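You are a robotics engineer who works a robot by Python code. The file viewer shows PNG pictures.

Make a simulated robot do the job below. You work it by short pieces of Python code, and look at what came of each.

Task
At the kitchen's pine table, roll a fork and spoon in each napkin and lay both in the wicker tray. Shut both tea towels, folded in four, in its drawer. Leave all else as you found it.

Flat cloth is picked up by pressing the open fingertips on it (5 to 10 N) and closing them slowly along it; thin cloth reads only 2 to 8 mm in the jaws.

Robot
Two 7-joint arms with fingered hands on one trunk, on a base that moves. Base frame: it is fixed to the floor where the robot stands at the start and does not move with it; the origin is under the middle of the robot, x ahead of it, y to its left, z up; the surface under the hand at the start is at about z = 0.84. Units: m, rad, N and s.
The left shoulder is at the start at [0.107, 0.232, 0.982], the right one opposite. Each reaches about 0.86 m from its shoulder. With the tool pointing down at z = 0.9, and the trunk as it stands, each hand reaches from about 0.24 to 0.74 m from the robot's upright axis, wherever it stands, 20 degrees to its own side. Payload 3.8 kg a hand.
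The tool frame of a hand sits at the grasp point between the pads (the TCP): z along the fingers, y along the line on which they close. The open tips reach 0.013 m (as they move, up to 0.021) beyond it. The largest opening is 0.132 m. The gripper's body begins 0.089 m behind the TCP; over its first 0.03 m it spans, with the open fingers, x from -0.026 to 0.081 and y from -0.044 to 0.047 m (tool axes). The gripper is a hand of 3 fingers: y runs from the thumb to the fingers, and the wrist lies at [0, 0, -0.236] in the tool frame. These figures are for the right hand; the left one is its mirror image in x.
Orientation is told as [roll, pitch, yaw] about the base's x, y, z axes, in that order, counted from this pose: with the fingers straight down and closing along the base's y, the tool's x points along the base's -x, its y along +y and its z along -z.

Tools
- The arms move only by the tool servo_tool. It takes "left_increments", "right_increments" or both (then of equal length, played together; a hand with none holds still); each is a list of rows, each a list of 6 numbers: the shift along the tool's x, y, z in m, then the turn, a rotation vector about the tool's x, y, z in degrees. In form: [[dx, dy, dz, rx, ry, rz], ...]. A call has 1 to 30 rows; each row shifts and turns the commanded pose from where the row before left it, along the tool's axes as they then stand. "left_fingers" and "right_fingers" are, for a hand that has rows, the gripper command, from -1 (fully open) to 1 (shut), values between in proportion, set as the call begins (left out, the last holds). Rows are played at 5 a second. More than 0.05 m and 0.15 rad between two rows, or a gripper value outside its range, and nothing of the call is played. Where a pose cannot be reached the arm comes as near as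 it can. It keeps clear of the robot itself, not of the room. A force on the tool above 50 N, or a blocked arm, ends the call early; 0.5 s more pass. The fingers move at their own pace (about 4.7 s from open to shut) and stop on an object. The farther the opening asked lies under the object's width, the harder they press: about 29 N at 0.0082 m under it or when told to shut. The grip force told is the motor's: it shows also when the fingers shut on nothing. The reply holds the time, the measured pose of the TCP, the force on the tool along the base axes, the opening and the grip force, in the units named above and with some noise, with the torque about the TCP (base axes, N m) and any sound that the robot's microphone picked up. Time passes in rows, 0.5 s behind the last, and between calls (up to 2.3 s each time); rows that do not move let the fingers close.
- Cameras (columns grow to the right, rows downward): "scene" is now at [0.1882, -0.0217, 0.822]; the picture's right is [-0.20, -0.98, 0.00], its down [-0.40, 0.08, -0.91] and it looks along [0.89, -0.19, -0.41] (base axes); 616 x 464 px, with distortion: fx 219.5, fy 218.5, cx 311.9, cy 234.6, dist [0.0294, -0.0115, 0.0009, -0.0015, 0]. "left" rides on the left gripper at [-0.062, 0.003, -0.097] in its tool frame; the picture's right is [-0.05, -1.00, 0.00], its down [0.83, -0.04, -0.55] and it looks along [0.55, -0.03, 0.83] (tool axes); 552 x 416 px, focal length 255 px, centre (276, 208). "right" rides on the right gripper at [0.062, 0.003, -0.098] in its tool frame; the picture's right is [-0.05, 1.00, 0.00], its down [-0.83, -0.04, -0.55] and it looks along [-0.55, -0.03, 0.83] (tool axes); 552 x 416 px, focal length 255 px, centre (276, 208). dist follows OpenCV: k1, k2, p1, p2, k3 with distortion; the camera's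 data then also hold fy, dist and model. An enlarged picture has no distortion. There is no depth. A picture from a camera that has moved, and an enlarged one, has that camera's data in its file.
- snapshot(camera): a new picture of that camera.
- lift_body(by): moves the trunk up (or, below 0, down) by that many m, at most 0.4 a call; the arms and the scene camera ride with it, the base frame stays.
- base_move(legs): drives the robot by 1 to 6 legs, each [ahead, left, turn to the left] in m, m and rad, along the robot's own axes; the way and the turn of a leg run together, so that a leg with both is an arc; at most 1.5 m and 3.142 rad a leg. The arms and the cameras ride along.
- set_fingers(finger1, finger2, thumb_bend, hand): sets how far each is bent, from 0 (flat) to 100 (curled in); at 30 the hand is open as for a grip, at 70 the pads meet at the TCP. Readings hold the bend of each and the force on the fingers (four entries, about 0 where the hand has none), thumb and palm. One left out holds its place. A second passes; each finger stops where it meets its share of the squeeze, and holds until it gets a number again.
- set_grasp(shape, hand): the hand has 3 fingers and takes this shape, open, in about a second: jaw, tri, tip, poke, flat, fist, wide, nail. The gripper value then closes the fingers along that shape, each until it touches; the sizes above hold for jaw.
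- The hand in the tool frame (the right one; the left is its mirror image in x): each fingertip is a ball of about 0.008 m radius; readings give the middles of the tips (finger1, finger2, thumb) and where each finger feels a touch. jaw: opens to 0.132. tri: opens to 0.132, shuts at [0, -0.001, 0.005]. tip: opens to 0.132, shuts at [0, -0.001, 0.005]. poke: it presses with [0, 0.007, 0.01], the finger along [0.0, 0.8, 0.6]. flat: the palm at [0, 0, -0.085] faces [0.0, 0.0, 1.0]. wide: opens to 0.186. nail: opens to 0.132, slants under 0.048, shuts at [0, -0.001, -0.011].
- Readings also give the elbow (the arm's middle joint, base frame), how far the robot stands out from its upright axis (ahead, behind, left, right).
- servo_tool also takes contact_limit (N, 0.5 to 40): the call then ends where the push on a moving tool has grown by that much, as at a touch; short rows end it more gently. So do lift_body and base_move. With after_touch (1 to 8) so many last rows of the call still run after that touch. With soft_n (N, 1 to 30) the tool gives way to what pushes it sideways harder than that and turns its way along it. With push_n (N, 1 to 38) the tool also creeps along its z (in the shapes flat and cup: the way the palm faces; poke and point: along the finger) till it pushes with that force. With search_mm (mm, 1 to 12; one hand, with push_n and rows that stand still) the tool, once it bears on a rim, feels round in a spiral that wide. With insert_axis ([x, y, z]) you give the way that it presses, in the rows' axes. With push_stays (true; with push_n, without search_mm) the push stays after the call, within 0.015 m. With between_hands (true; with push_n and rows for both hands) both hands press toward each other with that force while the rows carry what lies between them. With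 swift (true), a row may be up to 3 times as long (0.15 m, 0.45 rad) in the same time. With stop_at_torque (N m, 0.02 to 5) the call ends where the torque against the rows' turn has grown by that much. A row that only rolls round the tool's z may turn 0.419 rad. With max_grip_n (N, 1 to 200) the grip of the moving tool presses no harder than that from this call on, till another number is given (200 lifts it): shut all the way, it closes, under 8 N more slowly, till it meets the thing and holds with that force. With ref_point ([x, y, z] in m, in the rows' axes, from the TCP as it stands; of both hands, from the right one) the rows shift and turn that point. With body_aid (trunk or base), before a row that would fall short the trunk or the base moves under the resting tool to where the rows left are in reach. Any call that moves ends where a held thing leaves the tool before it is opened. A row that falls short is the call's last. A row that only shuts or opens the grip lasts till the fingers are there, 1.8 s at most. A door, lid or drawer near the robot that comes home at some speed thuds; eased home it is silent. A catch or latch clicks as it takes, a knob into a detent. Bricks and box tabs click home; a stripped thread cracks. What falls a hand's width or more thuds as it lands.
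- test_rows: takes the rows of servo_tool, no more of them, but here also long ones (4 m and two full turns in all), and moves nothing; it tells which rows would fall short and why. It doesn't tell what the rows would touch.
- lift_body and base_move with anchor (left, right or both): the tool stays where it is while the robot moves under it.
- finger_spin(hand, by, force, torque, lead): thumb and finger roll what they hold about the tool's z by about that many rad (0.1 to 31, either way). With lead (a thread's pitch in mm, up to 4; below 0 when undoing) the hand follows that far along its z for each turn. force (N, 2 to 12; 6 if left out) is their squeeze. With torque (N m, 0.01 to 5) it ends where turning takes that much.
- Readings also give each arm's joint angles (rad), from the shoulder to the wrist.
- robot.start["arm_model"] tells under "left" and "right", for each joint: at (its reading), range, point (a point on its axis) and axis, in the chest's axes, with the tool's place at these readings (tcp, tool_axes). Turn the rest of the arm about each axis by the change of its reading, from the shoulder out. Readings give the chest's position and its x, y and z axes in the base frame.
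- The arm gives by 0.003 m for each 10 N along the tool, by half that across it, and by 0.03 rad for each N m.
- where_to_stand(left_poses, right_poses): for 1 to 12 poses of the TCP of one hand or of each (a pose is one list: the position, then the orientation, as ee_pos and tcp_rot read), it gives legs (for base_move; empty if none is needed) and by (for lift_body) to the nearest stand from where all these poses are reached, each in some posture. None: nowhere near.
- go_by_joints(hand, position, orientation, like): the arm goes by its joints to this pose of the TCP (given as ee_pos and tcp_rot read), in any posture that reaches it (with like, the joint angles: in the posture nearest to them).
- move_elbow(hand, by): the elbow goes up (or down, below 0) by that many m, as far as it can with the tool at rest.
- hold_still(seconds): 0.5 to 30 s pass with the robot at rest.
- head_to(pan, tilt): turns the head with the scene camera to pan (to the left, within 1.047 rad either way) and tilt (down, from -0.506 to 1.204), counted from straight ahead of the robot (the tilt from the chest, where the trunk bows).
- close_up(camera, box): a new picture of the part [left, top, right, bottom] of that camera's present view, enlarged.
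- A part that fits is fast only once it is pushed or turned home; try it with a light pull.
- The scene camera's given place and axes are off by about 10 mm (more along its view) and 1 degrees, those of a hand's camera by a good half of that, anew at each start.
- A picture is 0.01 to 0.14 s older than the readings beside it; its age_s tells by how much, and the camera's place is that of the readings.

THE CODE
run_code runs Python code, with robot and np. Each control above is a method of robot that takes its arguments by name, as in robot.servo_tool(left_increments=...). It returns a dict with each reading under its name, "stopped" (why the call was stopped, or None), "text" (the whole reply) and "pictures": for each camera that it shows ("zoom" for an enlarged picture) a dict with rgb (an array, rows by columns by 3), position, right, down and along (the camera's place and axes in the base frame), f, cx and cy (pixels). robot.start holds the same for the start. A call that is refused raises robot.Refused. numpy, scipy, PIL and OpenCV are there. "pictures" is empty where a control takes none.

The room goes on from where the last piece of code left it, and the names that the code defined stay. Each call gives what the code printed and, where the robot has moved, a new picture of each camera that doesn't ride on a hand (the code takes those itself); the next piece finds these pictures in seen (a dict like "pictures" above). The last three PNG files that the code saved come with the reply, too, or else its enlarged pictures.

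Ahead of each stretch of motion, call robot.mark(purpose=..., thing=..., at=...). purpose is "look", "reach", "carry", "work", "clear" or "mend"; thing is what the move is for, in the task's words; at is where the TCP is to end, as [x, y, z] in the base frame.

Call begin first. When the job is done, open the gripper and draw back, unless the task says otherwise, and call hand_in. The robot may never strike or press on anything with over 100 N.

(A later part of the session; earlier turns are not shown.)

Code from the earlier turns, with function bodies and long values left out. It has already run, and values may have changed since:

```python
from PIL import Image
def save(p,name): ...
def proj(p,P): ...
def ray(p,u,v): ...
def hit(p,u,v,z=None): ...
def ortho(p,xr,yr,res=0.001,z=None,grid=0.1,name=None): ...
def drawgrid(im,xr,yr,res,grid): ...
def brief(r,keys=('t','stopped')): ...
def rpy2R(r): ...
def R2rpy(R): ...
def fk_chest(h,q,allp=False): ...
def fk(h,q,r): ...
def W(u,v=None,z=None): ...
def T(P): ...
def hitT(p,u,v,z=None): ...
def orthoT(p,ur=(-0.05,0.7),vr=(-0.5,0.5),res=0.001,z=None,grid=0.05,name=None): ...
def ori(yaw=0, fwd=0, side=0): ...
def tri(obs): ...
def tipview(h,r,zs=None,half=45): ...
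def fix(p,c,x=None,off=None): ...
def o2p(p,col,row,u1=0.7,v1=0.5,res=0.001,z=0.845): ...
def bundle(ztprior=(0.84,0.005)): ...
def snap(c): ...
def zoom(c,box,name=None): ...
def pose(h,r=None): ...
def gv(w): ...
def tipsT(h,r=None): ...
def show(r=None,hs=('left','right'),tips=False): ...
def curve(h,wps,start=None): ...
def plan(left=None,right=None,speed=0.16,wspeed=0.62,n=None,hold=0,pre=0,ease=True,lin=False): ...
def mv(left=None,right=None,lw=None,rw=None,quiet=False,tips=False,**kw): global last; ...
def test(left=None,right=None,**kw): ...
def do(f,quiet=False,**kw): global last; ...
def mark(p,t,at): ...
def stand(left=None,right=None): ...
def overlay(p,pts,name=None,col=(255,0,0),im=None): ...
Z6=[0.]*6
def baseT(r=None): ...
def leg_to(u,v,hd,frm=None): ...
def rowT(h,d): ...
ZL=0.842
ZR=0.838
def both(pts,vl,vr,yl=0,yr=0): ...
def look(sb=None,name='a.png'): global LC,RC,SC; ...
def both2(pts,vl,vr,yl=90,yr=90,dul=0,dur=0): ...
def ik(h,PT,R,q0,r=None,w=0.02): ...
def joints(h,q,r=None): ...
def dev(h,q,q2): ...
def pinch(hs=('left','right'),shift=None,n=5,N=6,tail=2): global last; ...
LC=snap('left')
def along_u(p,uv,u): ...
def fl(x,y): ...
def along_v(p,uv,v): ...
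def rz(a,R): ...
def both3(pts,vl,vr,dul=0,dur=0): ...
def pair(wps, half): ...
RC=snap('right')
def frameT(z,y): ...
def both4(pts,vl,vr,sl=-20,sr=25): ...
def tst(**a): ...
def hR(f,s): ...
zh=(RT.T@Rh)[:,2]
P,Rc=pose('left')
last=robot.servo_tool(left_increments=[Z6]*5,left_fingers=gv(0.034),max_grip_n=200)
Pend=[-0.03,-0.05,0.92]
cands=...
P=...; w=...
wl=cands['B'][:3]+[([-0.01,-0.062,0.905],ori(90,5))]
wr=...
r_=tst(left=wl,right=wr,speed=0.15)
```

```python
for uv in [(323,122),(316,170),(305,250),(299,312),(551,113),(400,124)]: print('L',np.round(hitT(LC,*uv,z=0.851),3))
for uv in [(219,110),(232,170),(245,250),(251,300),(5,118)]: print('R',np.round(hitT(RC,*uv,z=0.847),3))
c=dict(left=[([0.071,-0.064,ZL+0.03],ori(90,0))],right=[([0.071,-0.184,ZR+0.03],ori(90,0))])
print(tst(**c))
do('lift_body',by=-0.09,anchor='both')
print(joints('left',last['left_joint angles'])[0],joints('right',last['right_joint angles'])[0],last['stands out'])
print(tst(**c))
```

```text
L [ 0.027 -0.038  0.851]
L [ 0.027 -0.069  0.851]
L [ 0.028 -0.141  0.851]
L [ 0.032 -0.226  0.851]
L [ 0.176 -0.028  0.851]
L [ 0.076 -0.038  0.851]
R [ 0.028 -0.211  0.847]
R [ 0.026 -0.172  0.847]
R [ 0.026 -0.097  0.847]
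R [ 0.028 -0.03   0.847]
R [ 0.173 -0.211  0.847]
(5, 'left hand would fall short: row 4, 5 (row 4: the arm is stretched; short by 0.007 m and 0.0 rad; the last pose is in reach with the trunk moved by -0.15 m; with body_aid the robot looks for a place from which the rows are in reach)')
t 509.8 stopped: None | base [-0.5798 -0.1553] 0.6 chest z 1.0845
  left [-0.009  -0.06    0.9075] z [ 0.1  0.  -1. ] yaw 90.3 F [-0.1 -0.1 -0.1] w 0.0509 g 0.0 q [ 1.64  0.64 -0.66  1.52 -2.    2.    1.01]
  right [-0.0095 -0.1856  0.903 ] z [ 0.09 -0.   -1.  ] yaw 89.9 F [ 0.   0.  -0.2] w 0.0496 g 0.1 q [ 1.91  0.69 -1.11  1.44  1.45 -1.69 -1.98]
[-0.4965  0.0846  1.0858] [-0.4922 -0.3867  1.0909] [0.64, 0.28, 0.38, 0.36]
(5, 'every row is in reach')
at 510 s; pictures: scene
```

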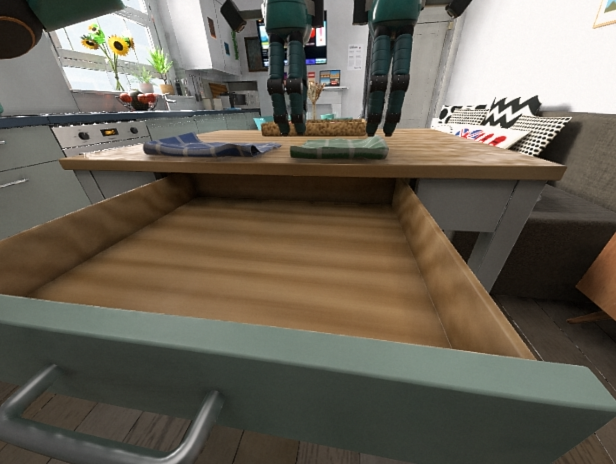

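```python
SC=snap('scene');print('cam',T(SC['position']),'elbows',T(last['left_elbow']),T(last['right_elbow']))
seq=[(0.068,0.03+0.84),(0.0,0.90),(-0.1,0.84),(-0.17,0.76),(-0.235,0.745)]
for h,v in (('left',-0.075),('right',-0.195)):
    q=last[h+'_joint angles']
    for u,z in seq:
        q,e1,e2=ik(h,[u,v,z],ori(90,0),q);print(h,np.round(q,2),round(e1,4),joints(h,q)[1:3].round(3).tolist())
print(tst(left=[([u,-0.075,z],ori(90,0)) for u,z in seq],right=[([u,-0.195,z],ori(90,0)) for u,z in seq]))
```

```text
cam [-0.3831 -0.1408  0.9277] elbows [-0.1896  0.158   1.0139] [-0.1736 -0.4453  1.0919]
left [ 1.8   0.46 -0.75  0.88 -2.06  1.83  0.68] 0.0 [[-0.175, 0.087, 1.043], [0.068, -0.075, 1.106]]
left [ 1.72  0.6  -0.75  1.34 -1.9   1.96  0.97] 0.0 [[-0.182, 0.139, 1.033], [0.0, -0.075, 1.136]]
left [ 1.49  0.68 -0.76  1.81 -1.89  1.96  1.27] 0.0 [[-0.21, 0.183, 0.973], [-0.1, -0.075, 1.076]]
left [ 1.29  0.68 -0.86  2.03 -2.02  1.88  1.4 ] 0.0 [[-0.245, 0.204, 0.918], [-0.17, -0.075, 0.996]]
left [ 1.2   0.68 -0.92  2.23 -2.08  1.91  1.56] 0.0 [[-0.265, 0.21, 0.895], [-0.235, -0.075, 0.981]]
right [ 1.95  0.48 -1.14  0.82  1.45 -1.65 -2.39] 0.0 [[-0.169, -0.377, 1.085], [0.068, -0.195, 1.106]]
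right [ 1.91  0.66 -1.1   1.3   1.51 -1.73 -2.09] 0.0 [[-0.172, -0.435, 1.09], [0.0, -0.195, 1.136]]
right [ 1.75  0.76 -1.12  1.78  1.46 -1.67 -1.76] 0.0 [[-0.185, -0.48, 1.049], [-0.1, -0.195, 1.076]]
right [ 1.59  0.75 -1.22  1.99  1.29 -1.59 -1.57] 0.0 [[-0.2, -0.493, 0.998], [-0.17, -0.195, 0.996]]
right [ 1.53  0.73 -1.26  2.18  1.21 -1.62 -1.38] 0.0 [[-0.206, -0.493, 0.978], [-0.235, -0.195, 0.981]]
(17, 'every row is in reach')
at 510 s; pictures: scene
```

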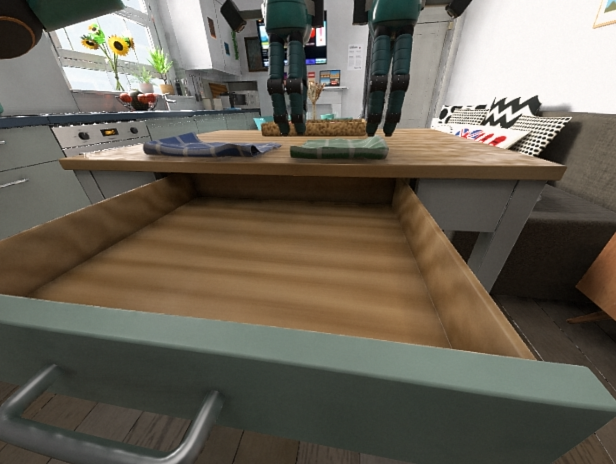

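```python
do('move_elbow',hand='left',by=0.07)
print(T(last['left_elbow']))
a=dict(left=[([0.058,-0.065,ZL+0.052],ori(90,0)),([0.069,-0.066,ZL+0.022],ori(90,0))],right=[([0.058,-0.185,ZR+0.052],ori(90,0)),([0.069,-0.185,ZR+0.022],ori(90,0))])
mv(**a,speed=0.1,tips=True)
look()
```

```text
t 511.0 stopped: None | base [-0.5798 -0.1553] 0.6 chest z 1.0847
  left [-0.0095 -0.0609  0.906 ] z [ 0.09  0.   -1.  ] yaw 90.2 F [ 0.2 -0.  -0.2] w 0.0509 g 0.1 q [ 1.84  0.81 -1.04  1.53 -1.7   1.73  1.1 ]
  right [-0.0096 -0.1857  0.9013] z [ 0.09 -0.   -1.  ] yaw 89.9 F [-0.5 -0.2 -0.4] w 0.0496 g 0.1 q [ 1.91  0.69 -1.11  1.44  1.45 -1.69 -1.98]
[-0.1889  0.1861  1.0839]
t 513.2 stopped: None | base [-0.5798 -0.1553] 0.6 chest z 1.0849
  left [ 0.0685 -0.0662  0.8644] z [-0.01 -0.   -1.  ] yaw 89.8 F [ 0.8 -0.8  2.7] w 0.0503 g 0.0 q [ 1.9   0.56 -1.1   0.89 -1.72  1.67  0.71]
    tips [[0.036, -0.0551, 0.8601], [0.0376, -0.0782, 0.86], [0.103, -0.0672, 0.8607]] [0.0, 0.0, 0.0, 0.0, 0.0, 0.1]
  right [ 0.069  -0.1848  0.8608] z [-0.01  0.   -1.  ] yaw 90.1 F [-0.6 -0.3  3.4] w 0.0498 g 0.0 q [ 1.95  0.44 -1.14  0.76  1.43 -1.64 -2.41]
    tips [[0.0358, -0.1975, 0.8563], [0.0348, -0.1736, 0.8564], [0.1032, -0.1843, 0.8566]] [0.0, 0.0, 0.0, 0.1, 0.0, 0.1]
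   ["left joints allow a turn about the tool's z of: [3.665, -2.269]", "right joints allow a turn about the tool's z of: [5.411, -0.524]"]
at 513 s; pictures: scene, a.png
```

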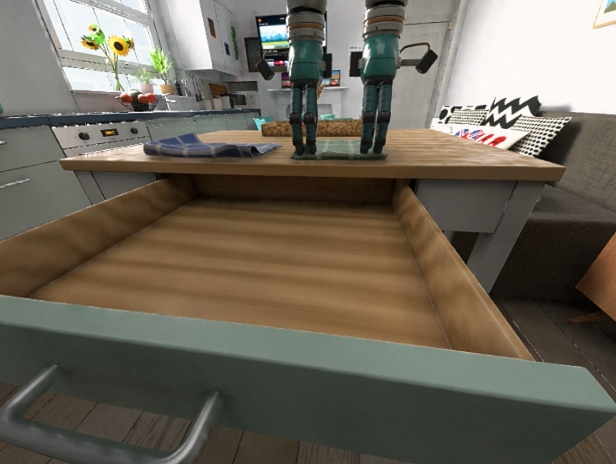

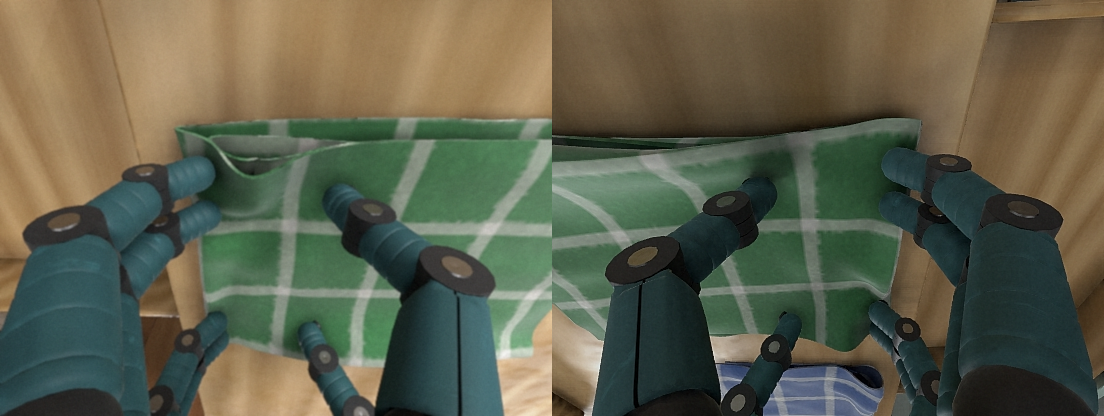

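```python
pinch(n=8,N=8)
look([230,90,440,200])
```

```text
t 514.4 stopped: None | base [-0.5798 -0.1553] 0.6 chest z 1.0848
  left [ 0.068  -0.0662  0.8595] z [-0.  0. -1.] yaw 89.8 F [ 0.3 -0.3  3.5] w 0.0511 g 0.0 q [ 1.89  0.56 -1.11  0.9  -1.72  1.66  0.72]
    tips [[0.0355, -0.0551, 0.8553], [0.0335, -0.0781, 0.8541], [0.1032, -0.066, 0.8559]] [0.0, 0.1, 0.0, 0.0, 0.0, 0.0]
  right [ 0.0681 -0.1849  0.8567] z [-0.01  0.   -1.  ] yaw 90.3 F [-0.5 -0.2  2.5] w 0.05 g 0.1 q [ 1.94  0.44 -1.14  0.77  1.43 -1.64 -2.41]
    tips [[0.0349, -0.1978, 0.8522], [0.0339, -0.1739, 0.8522], [0.1023, -0.1843, 0.8525]] [0.0, 0.0, 0.0, 0.0, 0.1, 0.1]
   ["left joints allow a turn about the tool's z of: [3.665, -2.269]", "right joints allow a turn about the tool's z of: [5.411, -0.524]"]
t 519.2 stopped: None | base [-0.5798 -0.1553] 0.6 chest z 1.085
  left [ 0.0678 -0.0668  0.8605] z [-0. -0. -1.] yaw 89.7 F [-0.1 -1.4  8.2] w 0.0072 g 29.3 q [ 1.89  0.56 -1.1   0.9  -1.72  1.66  0.71]
    tips [[0.0618, -0.055, 0.856], [0.0622, -0.079, 0.8555], [0.0832, -0.0657, 0.8572]] [0.0, 0.1, 0.0, 0.0, 0.0, 0.0]
  right [ 0.0684 -0.1833  0.8544] z [ 0.  0. -1.] yaw 90.3 F [0.1 1.1 8.3] w 0.0078 g 28.7 q [ 1.93  0.44 -1.14  0.77  1.42 -1.63 -2.4 ]
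    tips [[0.0658, -0.1951, 0.8503], [0.0654, -0.1717, 0.8505], [0.0848, -0.1837, 0.8524]] [0.0, 0.1, 0.0, 0.0, 0.0, 0.0]
   ["left joints allow a turn about the tool's z of: [3.665, -2.269]", "right joints allow a turn about the tool's z of: [5.411, -0.524]"]
at 519 s; pictures: scene, a.png, c.png
```

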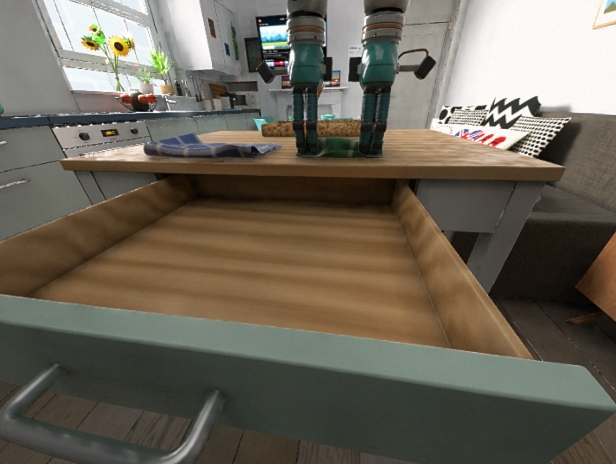

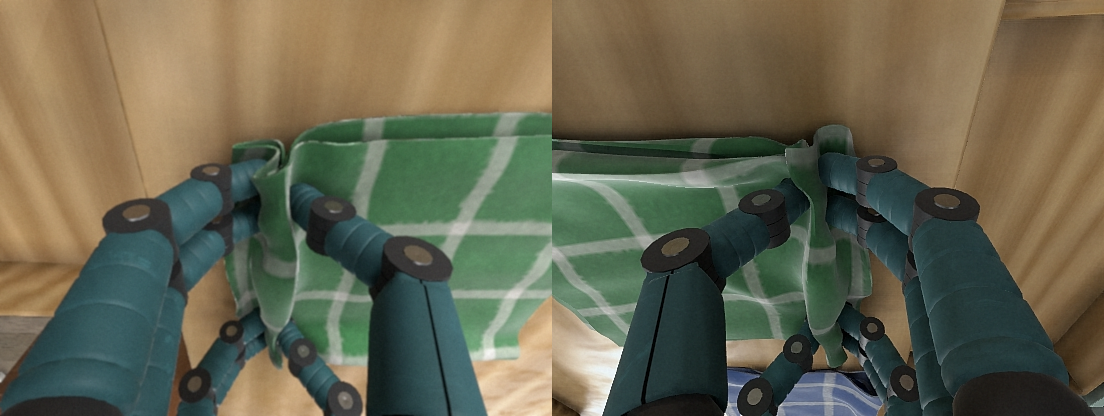

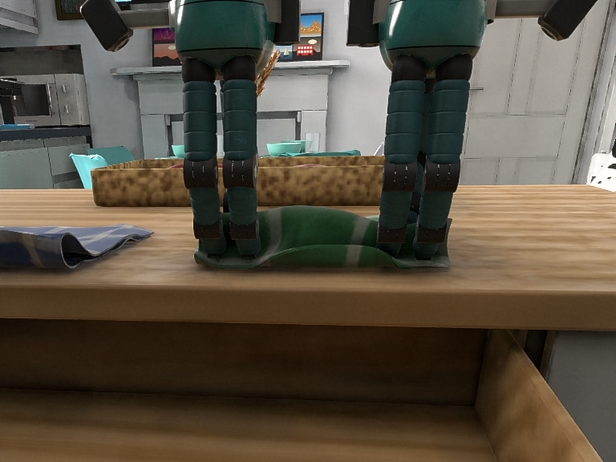

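```python
def both5(pts,vl,vr):
    return dict(left=[([u,vl+dv,z+0.002],ori(90,f)) for u,dv,z,f in pts],right=[([u,vr+dv,z-0.002],ori(90,f)) for u,dv,z,f in pts])
pts=[(0.055,-0.003,0.874,2),(-0.03,-0.014,0.872,8),(-0.11,-0.015,0.825,10),(-0.17,-0.015,0.772,8),(-0.20,-0.015,0.762,4)]
a=both5(pts,-0.066,-0.184)
print(tst(**a))
mark('carry','green tea towel',a['left'][-1][0])
mv(**a,speed=0.09)
print(T(last['left_elbow']),T(last['right_elbow']))
look([200,120,520,380])
```

```text
(12, 'every row is in reach')
t 523.9 stopped: None | base [-0.5798 -0.1553] 0.6 chest z 1.0852
  left [-0.1986 -0.0816  0.761 ] z [ 0.07  0.   -1.  ] yaw 90.5 F [ 1.5 -0.9  2.6] w 0.0074 g 28.8 q [ 1.52  0.81 -1.2   2.18 -1.96  1.64  1.66]
  right [-0.1997 -0.1998  0.7575] z [ 0.06 -0.01 -1.  ] yaw 89.7 F [0.4 0.6 1.6] w 0.0078 g 28.9 q [ 1.56  0.76 -1.24  2.14  1.2  -1.63 -1.44]
   ["left joints allow a turn about the tool's z of: [4.712, -1.571]", "right joints allow a turn about the tool's z of: [4.538, -1.571]"]
[-0.2178  0.2166  0.9881] [-0.2035 -0.4966  0.9911]
at 524 s; pictures: scene, a.png, c.png
```

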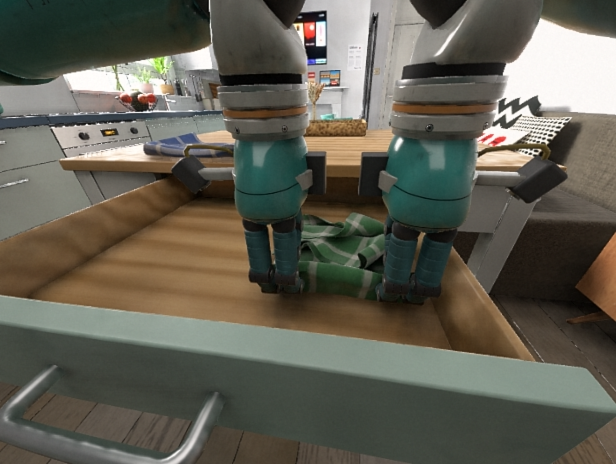

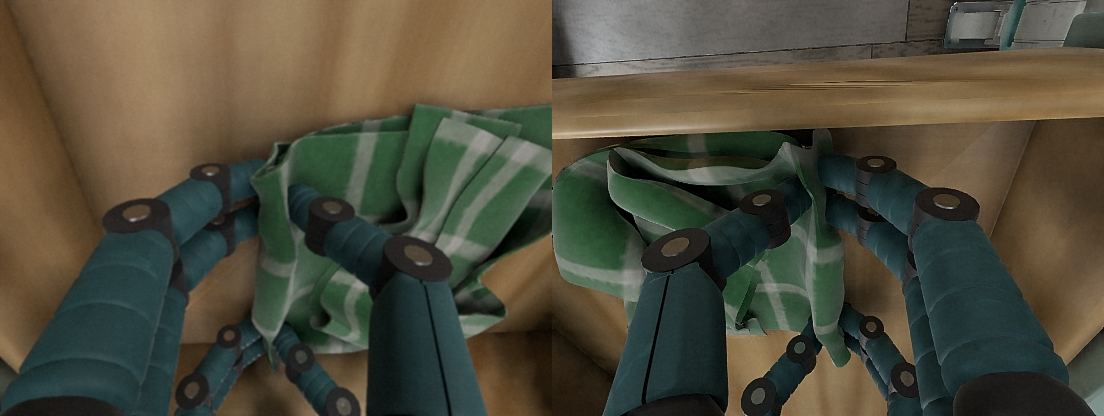

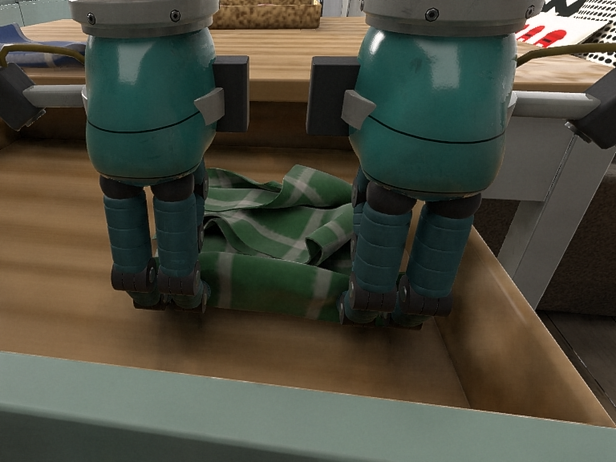

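```python
print(T(LC['position']),T(RC['position']))
print('R front line',along_u(RC,(482,122),-0.295),along_u(RC,(450,205),-0.295))
print('L right line',along_v(LC,(500,335),-0.246),along_v(LC,(310,356),-0.246))
print('L front line',along_u(LC,(20,0),-0.295),along_u(LC,(85,190),-0.295))
print('corner',tri([(RC,482,122),(SC,450,345)]))
show(tips=True)
zoom('left',[220,80,552,380],'b.png');zoom('right',[0,90,320,380],'c.png');zoom('scene',[270,190,410,310],'a.png');
```

```text
[-0.2055 -0.0184  0.8597] [-0.2089 -0.2596  0.8603]
R front line [-0.295  -0.2223  0.7347] [-0.295  -0.1764  0.7345]
L right line [ 0.0363 -0.246   0.7385] [-0.1543 -0.246   0.7498]
L front line [-0.295  -0.0119  0.7268] [-0.295  -0.0922  0.7332]
corner (array([-0.2697, -0.2295,  0.7687]), [array([-9.4,  8.8]), array([5.4, 2.6])])
t 523.9 stopped: None | base [-0.5798 -0.1553] 0.6 chest z 1.0852
  left [-0.1986 -0.0816  0.761 ] z [ 0.07  0.   -1.  ] yaw 90.5 F [ 1.5 -0.9  2.6] w 0.0074 g 28.8 q [ 1.52  0.81 -1.2   2.18 -1.96  1.64  1.66]
    tips [[-0.2044, -0.0698, 0.7561], [-0.203, -0.0939, 0.7559], [-0.1846, -0.0818, 0.7603]] [0.0, 0.0, 0.0, 0.0, 0.0, 0.0]
  right [-0.1997 -0.1998  0.7575] z [ 0.06 -0.01 -1.  ] yaw 89.7 F [0.4 0.6 1.6] w 0.0078 g 28.9 q [ 1.56  0.76 -1.24  2.14  1.2  -1.63 -1.44]
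    tips [[-0.202, -0.2118, 0.7537], [-0.2019, -0.1877, 0.7522], [-0.1849, -0.2001, 0.7562]] [0.0, 0.0, 0.1, 0.0, 0.0, 0.0]
   ["left joints allow a turn about the tool's z of: [4.712, -1.571]", "right joints allow a turn about the tool's z of: [4.538, -1.571]"]
at 524 s; pictures: b.png, c.png, a.png
```

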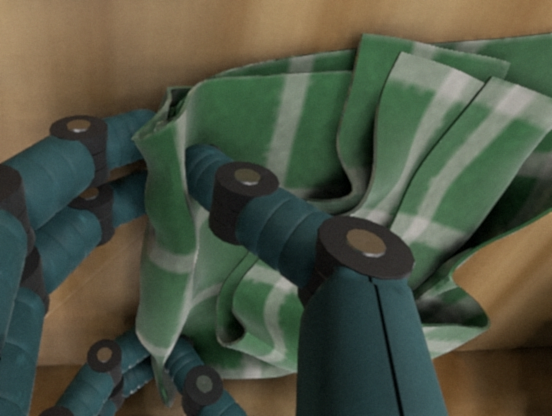

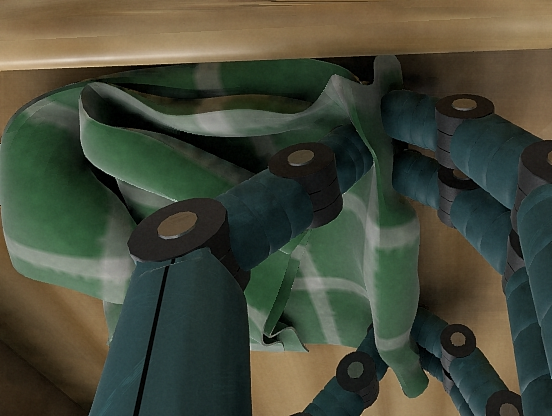

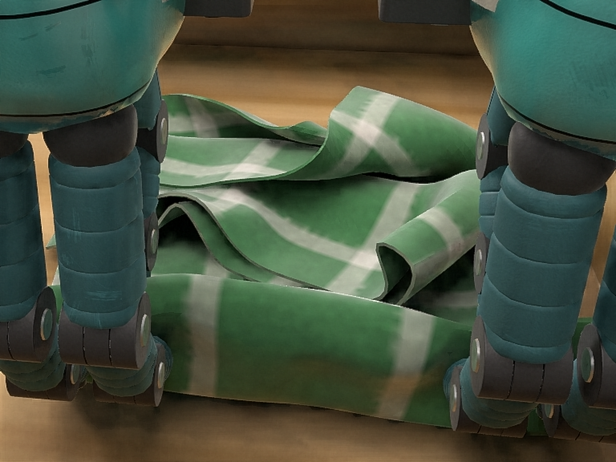

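```python
pts=[(-0.165,0,0.84,2),(-0.10,0,0.94,0),(-0.055,0,0.975,-4)]
a=both5(pts,-0.081,-0.199)
r_=tst(**a);print(r_)
if 'every row' in r_[1]:
    mark('mend','green tea towel',a['left'][-1][0])
    mv(**a,speed=0.11)
    look([230,60,470,260])
```

```text
(11, 'every row is in reach')
t 527.2 stopped: None | base [-0.5798 -0.1553] 0.6 chest z 1.0842
  left [-0.0552 -0.082   0.9757] z [-0.07  0.   -1.  ] yaw 89.6 F [ 0.8 -0.8 -0.1] w 0.0068 g 28.9 q [ 2.07  0.82 -1.16  1.48 -1.37  1.8   1.14]
  right [-0.0558 -0.1998  0.9733] z [-0.07  0.   -1.  ] yaw 90.2 F [-0.4  0.7 -0.6] w 0.0076 g 29.0 q [ 2.07  0.78 -1.16  1.45  1.76 -1.79 -1.96]
   ["left joints allow a turn about the tool's z of: [4.014, -1.92]", "right joints allow a turn about the tool's z of: [5.061, -1.047]"]
at 528 s; pictures: scene, a.png, c.png
```

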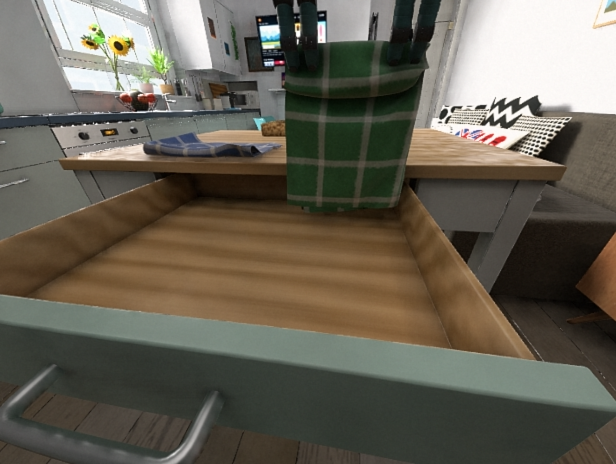

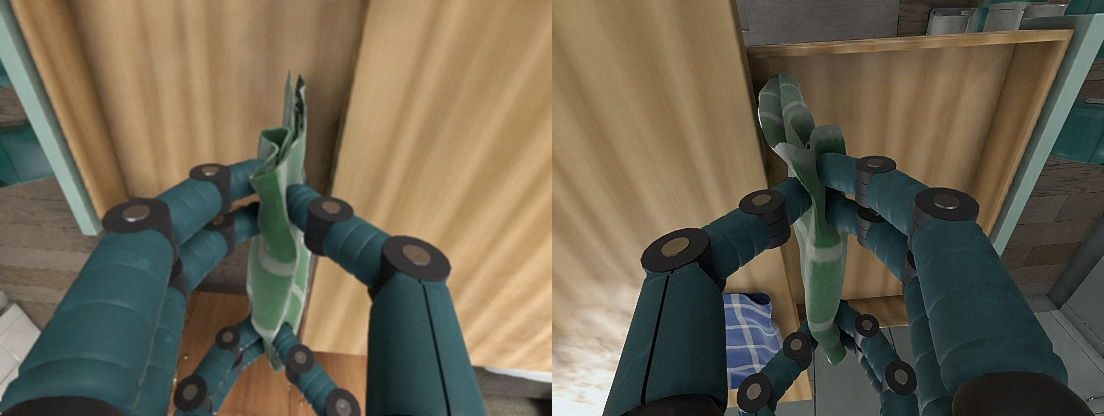

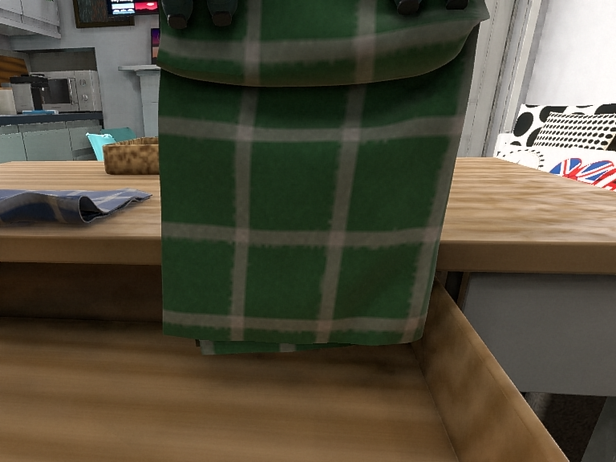

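```python
ZS=zoom('scene',[230,60,470,260])
print(tri([(ZS,163,336),(LC,289,71)]),tri([(ZS,423,341),(RC,232,75)]),tri([(ZS,203,353),(LC,301,76)]))
zoom('left',[230,50,370,155],'b.png');zoom('right',[170,55,310,160],'c.png');
```

```text
(array([-0.0518, -0.0455,  0.7786]), [array([ 0.3, -0.1]), array([-0.1, -0.3])]) (array([-0.0254, -0.2301,  0.7733]), [array([-2.4, -0.7]), array([ 0.3, -1.8])]) (array([-0.036 , -0.0614,  0.7568]), [array([-12.5,   1.9]), array([1.3, 9.5])])
at 530 s; pictures: b.png, c.png
```

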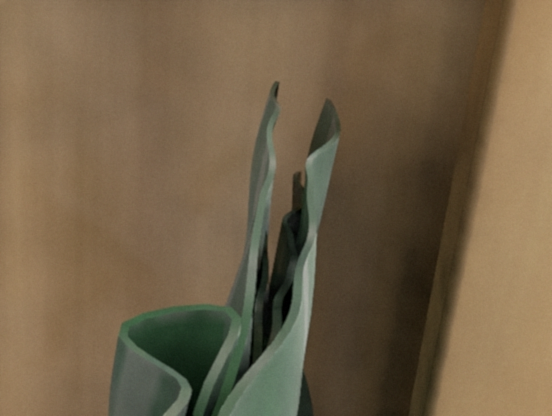

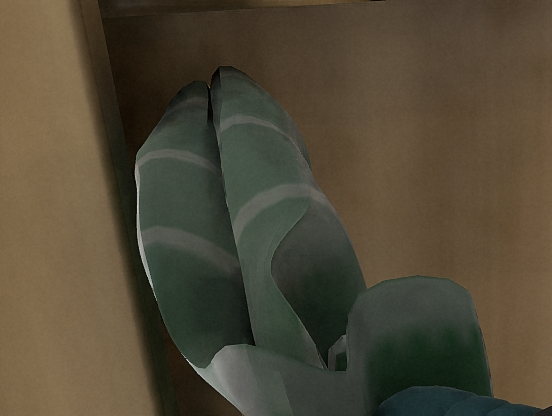

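```python
def both6(pts,vl,vr):
    L=[];R=[]
    for ul,ur,z,f in pts:
        yw=-np.degrees(np.arctan2(ul-ur,vl-vr))
        L.append(([ul,vl,z+0.0015],rz(yw,ori(90,f))));R.append(([ur,vr,z-0.0015],rz(yw,ori(90,f))))
    return dict(left=L,right=R)
a=both6([(-0.030,-0.050,0.958,-5)],-0.082,-0.199)
b=both6([(-0.052,-0.067,0.935,-5),(-0.108,-0.115,0.912,-4),(-0.168,-0.170,0.86,0),(-0.212,-0.212,0.80,3),(-0.232,-0.232,0.764,2)],-0.082,-0.199)
r_=tst(left=a['left']+b['left'],right=a['right']+b['right']);print(r_)
if 'every row' in r_[1]:
    mark('carry','green tea towel',b['left'][-1][0])
    mv(**a,n=3,quiet=True)
    mv(**b,speed=0.10)
    look([230,160,500,380])
```

```text
(13, 'every row is in reach')
t 534.5 stopped: None | base [-0.5798 -0.1553] 0.6 chest z 1.0847
  left [-0.2322 -0.0812  0.7659] z [ 0.04 -0.01 -1.  ] yaw 89.5 F [ 0.3 -1.3  1. ] w 0.0067 g 29.1 q [ 1.68  0.86 -1.38  2.27 -1.87  1.49  1.78]
  right [-0.2319 -0.1998  0.763 ] z [ 0.04 -0.   -1.  ] yaw 90.0 F [-0.3  1.2  0. ] w 0.0076 g 29.5 q [ 1.7   0.79 -1.4   2.23  1.27 -1.5  -1.3 ]
   ["left joints allow a turn about the tool's z of: [4.887, -1.396]", "right joints allow a turn about the tool's z of: [4.538, -1.745]"]
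at 535 s; pictures: scene, a.png, c.png
```

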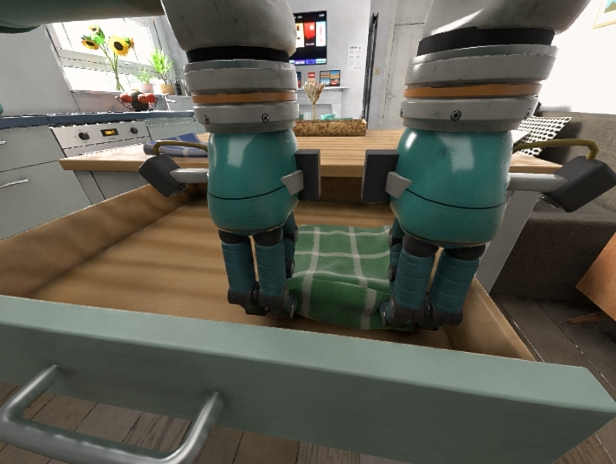

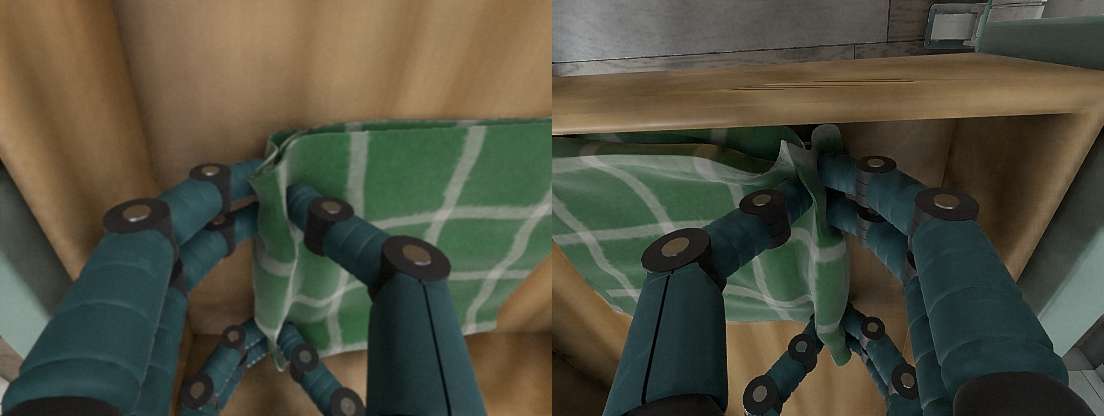

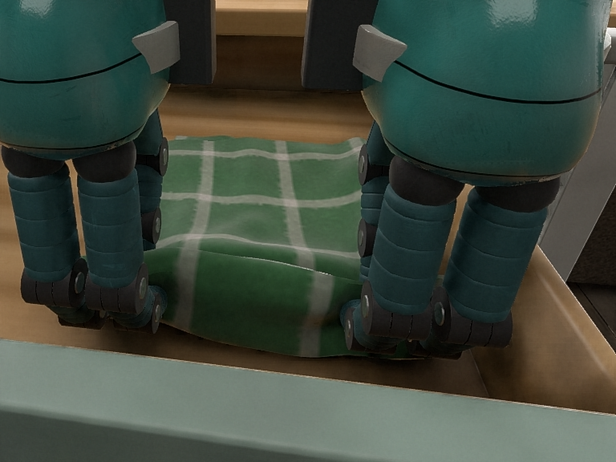

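```python
zoom('left',[200,95,360,215],'a.png');zoom('right',[200,100,340,205],'b.png');zoom('scene',[275,270,405,350],'c.png');
```

```text
at 535 s; pictures: a.png, b.png, c.png
```

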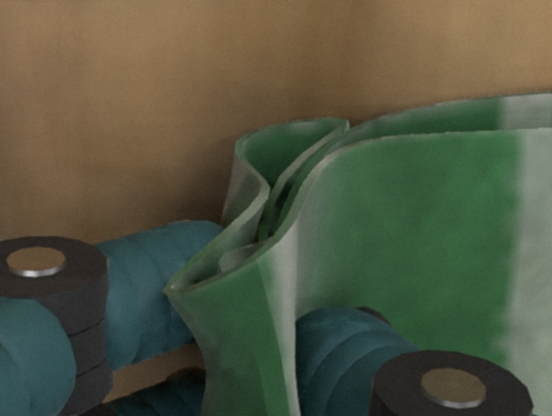

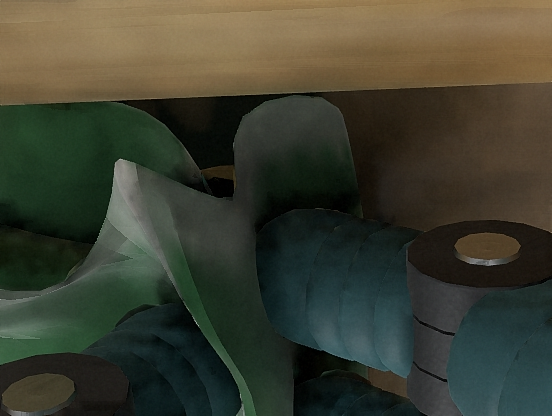

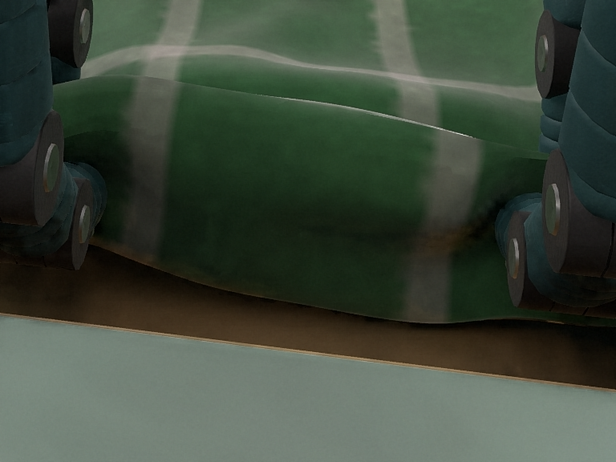

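```python
a=both6([(-0.238,-0.238,0.783,-18),(-0.232,-0.232,0.774,-26),(-0.222,-0.222,0.762,-20)],-0.082,-0.199)
r_=tst(**a);print(r_)
if 'every row' in r_[1]:
    mv(**a,speed=0.06,wspeed=0.45,tips=True)
    look()
    zoom('left',[180,80,380,230],'a.png');zoom('right',[180,80,380,230],'b.png');zoom('scene',[245,240,435,360],'c.png');
```

```text
(7, 'every row is in reach')
t 536.9 stopped: None | base [-0.5798 -0.1553] 0.6 chest z 1.085
  left [-0.2218 -0.0825  0.7659] z [-0.34 -0.   -0.94] yaw 90.3 F [-0.8 -1.7  7.3] w 0.0059 g 29.1 q [ 1.65  0.83 -1.31  1.92 -1.45  1.52  1.43]
    tips [[-0.2308, -0.0704, 0.7633], [-0.2288, -0.0943, 0.7631], [-0.2099, -0.0827, 0.76]] [0.0, 0.0, 0.1, 0.1, 0.1, 0.0]
  right [-0.2227 -0.1987  0.7603] z [-0.35  0.   -0.94] yaw 90.1 F [-1.1  0.7  1.9] w 0.0078 g 29.2 q [ 1.65  0.77 -1.31  1.88  1.68 -1.51 -1.69]
    tips [[-0.2263, -0.2107, 0.7577], [-0.228, -0.1867, 0.7572], [-0.2096, -0.1989, 0.7531]] [0.0, 0.0, 0.0, 0.0, 0.0, 0.0]
   ["left joints allow a turn about the tool's z of: [4.363, -1.571]", "right joints allow a turn about the tool's z of: [4.712, -1.222]"]
at 538 s; pictures: scene, a.png, b.png, c.png
```

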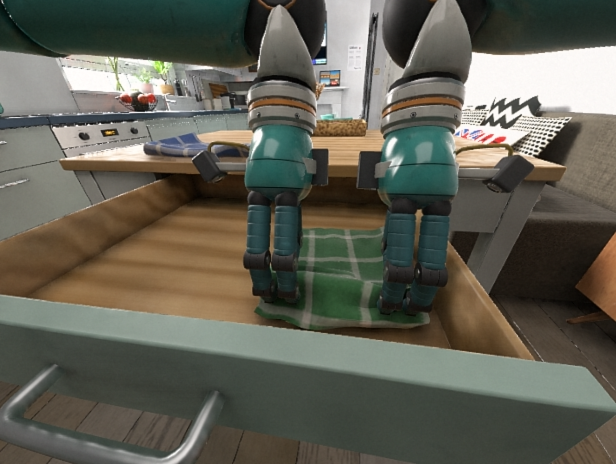

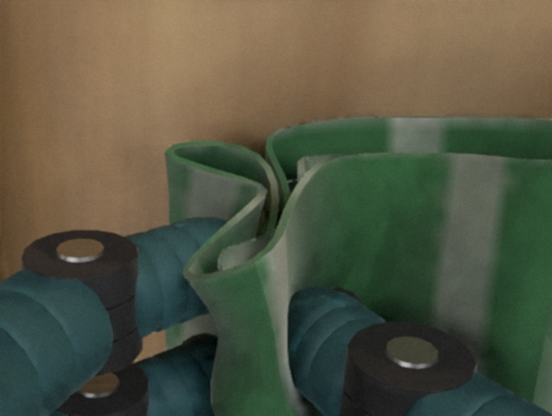

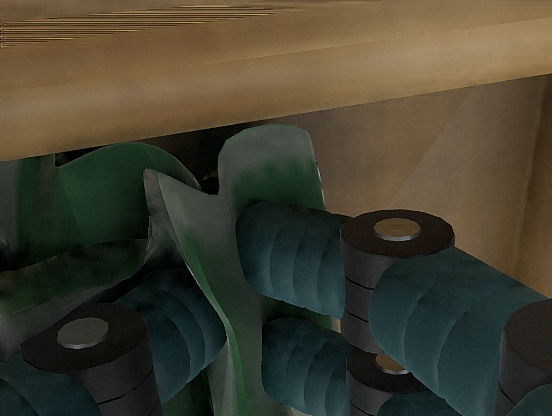

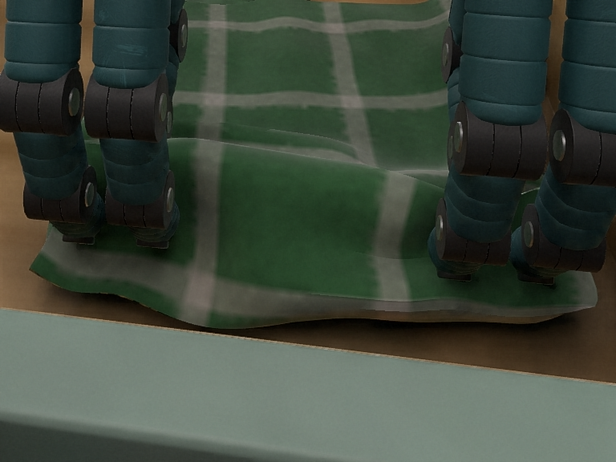

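```python
mark('clear','green tea towel',[-0.2,-0.06,0.90])
mv(left=[([-0.240,-0.082,0.766],ori(90,-6))],right=[([-0.240,-0.199,0.7605],ori(90,-6))],lw=0.046,rw=0.046,n=7,ease=False,hold=1,tips=True)
mv(left=[([-0.238,-0.082,0.80],ori(90,-5)),([-0.20,-0.06,0.89],ori(90,2))],right=[([-0.238,-0.199,0.797],ori(90,-5)),([-0.20,-0.22,0.89],ori(90,2))],speed=0.13)
look([230,180,500,380])
```

```text
t 540.3 stopped: None | base [-0.5798 -0.1553] 0.6 chest z 1.0846
  left [-0.239  -0.0806  0.7635] z [-0.11  0.01 -0.99] yaw 90.1 F [2.4 0.5 0.4] w 0.0443 g 0.2 q [ 1.68  0.86 -1.37  2.18 -1.71  1.47  1.69]
    tips [[-0.2694, -0.0685, 0.7612], [-0.2708, -0.0923, 0.7613], [-0.2078, -0.0813, 0.7557]] [1.7, 0.3, 0.0, 0.0, 0.1, 0.0]
  right [-0.2387 -0.1995  0.7604] z [-0.1 -0.  -1. ] yaw 90.0 F [-0.1  0.2  0. ] w 0.0464 g 0.2 q [ 1.69  0.79 -1.38  2.15  1.42 -1.47 -1.41]
    tips [[-0.2702, -0.2112, 0.758], [-0.2705, -0.1875, 0.7584], [-0.2057, -0.1997, 0.7529]] [0.1, 0.1, 0.0, 0.0, 0.0, 0.0]
   ["left joints allow a turn about the tool's z of: [4.712, -1.396]", "right joints allow a turn about the tool's z of: [4.538, -1.571]"]
t 542.4 stopped: None | base [-0.5798 -0.1553] 0.6 chest z 1.0855
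  left [-0.2014 -0.0601  0.89  ] z [ 0.04  0.   -1.  ] yaw 89.9 F [ 0.3 -0.3 -0.4] w 0.0452 g 0.1 q [ 1.89  1.01 -1.19  2.25 -1.5   1.6   1.66]
  right [-0.1998 -0.22    0.89  ] z [ 0.03 -0.   -1.  ] yaw 89.9 F [-0.4 -0.3 -0.1] w 0.0462 g 0.0 q [ 1.91  0.94 -1.2   2.21  1.64 -1.61 -1.44]
   ["left joints allow a turn about the tool's z of: [4.538, -1.222]", "right joints allow a turn about the tool's z of: [4.363, -1.571]"]
at 542 s; pictures: scene, a.png, c.png
```

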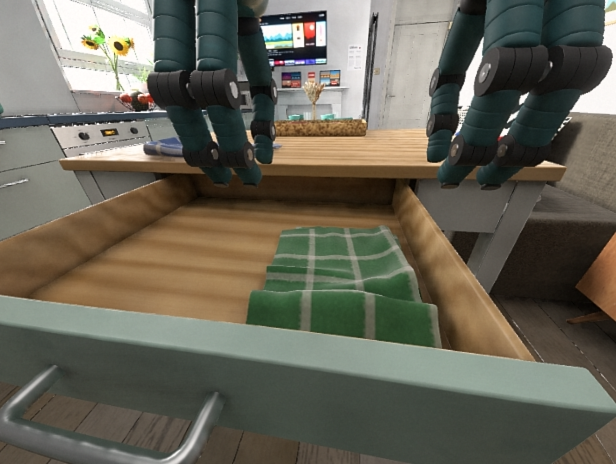

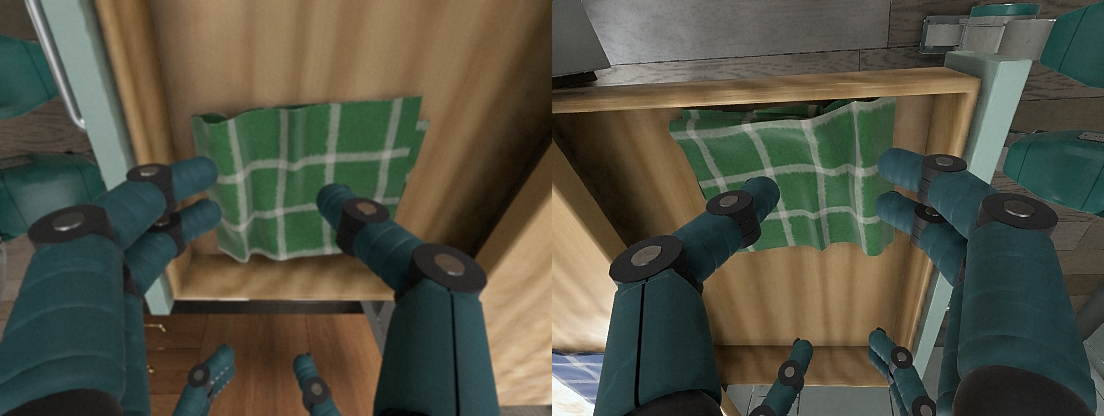

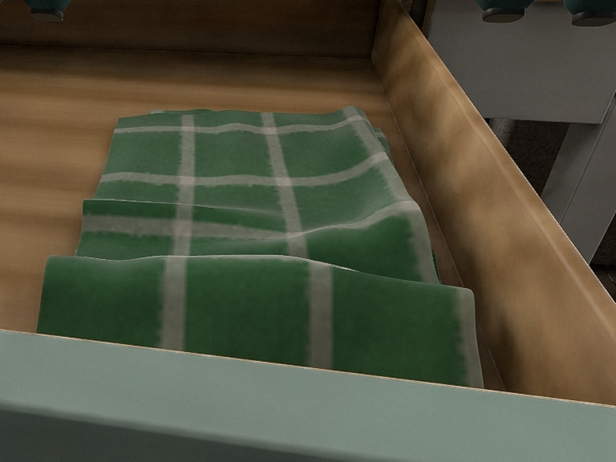

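```python
i1=orthoT(LC,(-0.34,0.05),(-0.3,0.3),0.001,0.751);i2=orthoT(RC,(-0.34,0.05),(-0.3,0.3),0.001,0.749)
Image.fromarray(np.hstack([i1,i2])).save('b.png')
print('ridge',tri([(LC,232,117),(SC,251,291)]),tri([(SC,438,306),(RC,303,101)]))
zoom('left',[170,70,450,280],'a.png');zoom('right',[100,60,380,270],'c.png');
print(hitT(LC,192,115,z=0.75),hitT(LC,421,96,z=0.75),hitT(RC,344,97,z=0.748),hitT(RC,118,123,z=0.76))
print('left wall floor line',[np.round(along_v(RC,uv,0.226),3) for uv in [(200,346),(300,346)]],[np.round(hitT(RC,*uv,z=0.742),3) for uv in [(200,346),(300,346)]],[np.round(hitT(RC,*uv,z=0.795),3) for uv in [(200,380),(300,381)]])
```

```text
ridge (array([-0.2306, -0.0529,  0.7637]), [array([-0.8, -1.1]), array([ 1. , -0.5])]) (array([-0.2205, -0.2344,  0.7597]), [array([-1.1, -0.7]), array([ 0.7, -1. ])])
[-0.2671 -0.0569  0.75  ] [-0.0636 -0.0325  0.75  ] [-0.2569 -0.2329  0.748 ] [-0.052  -0.2229  0.76  ]
left wall floor line [array([-0.019,  0.226,  0.726]), array([-0.219,  0.226,  0.726])] [array([-0.03 ,  0.195,  0.742]), array([-0.218,  0.196,  0.742])] [array([-0.042,  0.206,  0.795]), array([-0.215,  0.208,  0.795])]
at 542 s; pictures: b.png, a.png, c.png
```

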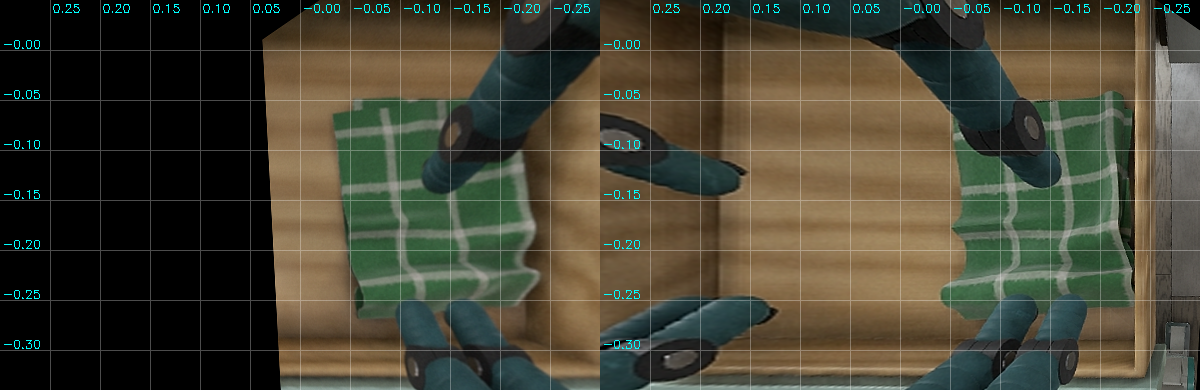

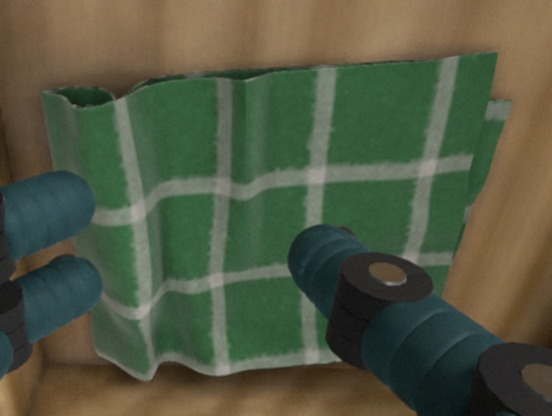

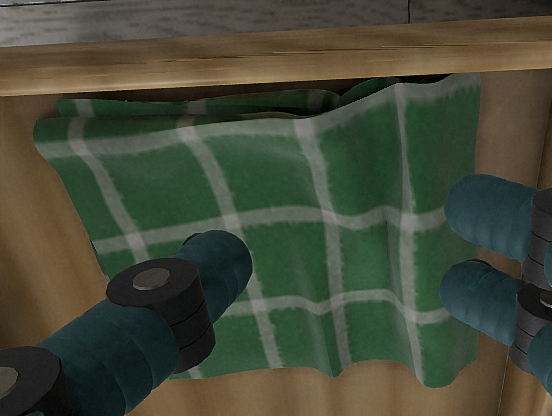

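```python
a=both6([(-0.125,-0.125,0.83,8),(-0.102,-0.102,0.766,8)],-0.080,-0.197)
r_=tst(**a);print(r_)
mark('work','green tea towel',[-0.062,-0.08,0.76])
mv(**a,lw=0.014,rw=0.014,speed=0.11,tips=True)
last=robot.servo_tool(**{h+'_increments':[Z6]*3+[rowT(h,np.array([0.038,0,0])/5)]*5 for h in('left','right')},push_n=5);show(tips=True)
look([230,160,500,380])
```

```text
(8, 'every row is in reach')
t 544.8 stopped: None | base [-0.5798 -0.1553] 0.6 chest z 1.0846
  left [-0.1012 -0.0808  0.7672] z [ 0.14 -0.   -0.99] yaw 89.8 F [ 0.2 -0.4 -0.2] w 0.0129 g 0.1 q [ 1.73  0.85 -1.37  1.91 -1.88  1.42  1.47]
    tips [[-0.1153, -0.0689, 0.76], [-0.1151, -0.0917, 0.7588], [-0.0851, -0.0804, 0.7657]] [0.0, 0.0, 0.0, 0.0, 0.1, 0.0]
  right [-0.1021 -0.1957  0.7642] z [ 0.14  0.   -0.99] yaw 90.1 F [-0.3  0.2 -0.2] w 0.0139 g 0.1 q [ 1.74  0.78 -1.36  1.87  1.25 -1.43 -1.64]
    tips [[-0.1164, -0.2069, 0.7572], [-0.1165, -0.1836, 0.7569], [-0.0853, -0.1954, 0.7616]] [0.0, 0.0, 0.0, 0.0, 0.1, 0.1]
   ["left joints allow a turn about the tool's z of: [4.538, -1.571]", "right joints allow a turn about the tool's z of: [4.887, -1.396]"]
t 546.9 stopped: None | base [-0.5798 -0.1553] 0.6 chest z 1.0846
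  left [-0.0624 -0.0806  0.7575] z [ 0.14 -0.   -0.99] yaw 89.8 F [-0.7 -0.3  2.1] w 0.0137 g 0.0 q [ 1.73  0.81 -1.36  1.75 -1.87  1.38  1.34]
    tips [[-0.0765, -0.0687, 0.7503], [-0.0768, -0.092, 0.7498], [-0.0463, -0.0802, 0.7559]] [0.0, 0.0, 0.0, 0.0, 0.0, 0.1]
  right [-0.0631 -0.1955  0.7528] z [ 0.14  0.   -0.99] yaw 90.1 F [-0.7 -0.3  1.8] w 0.0146 g 0.0 q [ 1.73  0.74 -1.36  1.71  1.26 -1.39 -1.76]
    tips [[-0.0774, -0.2067, 0.7458], [-0.0775, -0.1834, 0.7455], [-0.0463, -0.1953, 0.7502]] [0.0, 0.0, 0.0, 0.0, 0.0, 0.1]
   ["left joints allow a turn about the tool's z of: [4.363, -1.745]", "right joints allow a turn about the tool's z of: [5.236, -1.222]"]
at 547 s; pictures: scene, a.png, c.png
```

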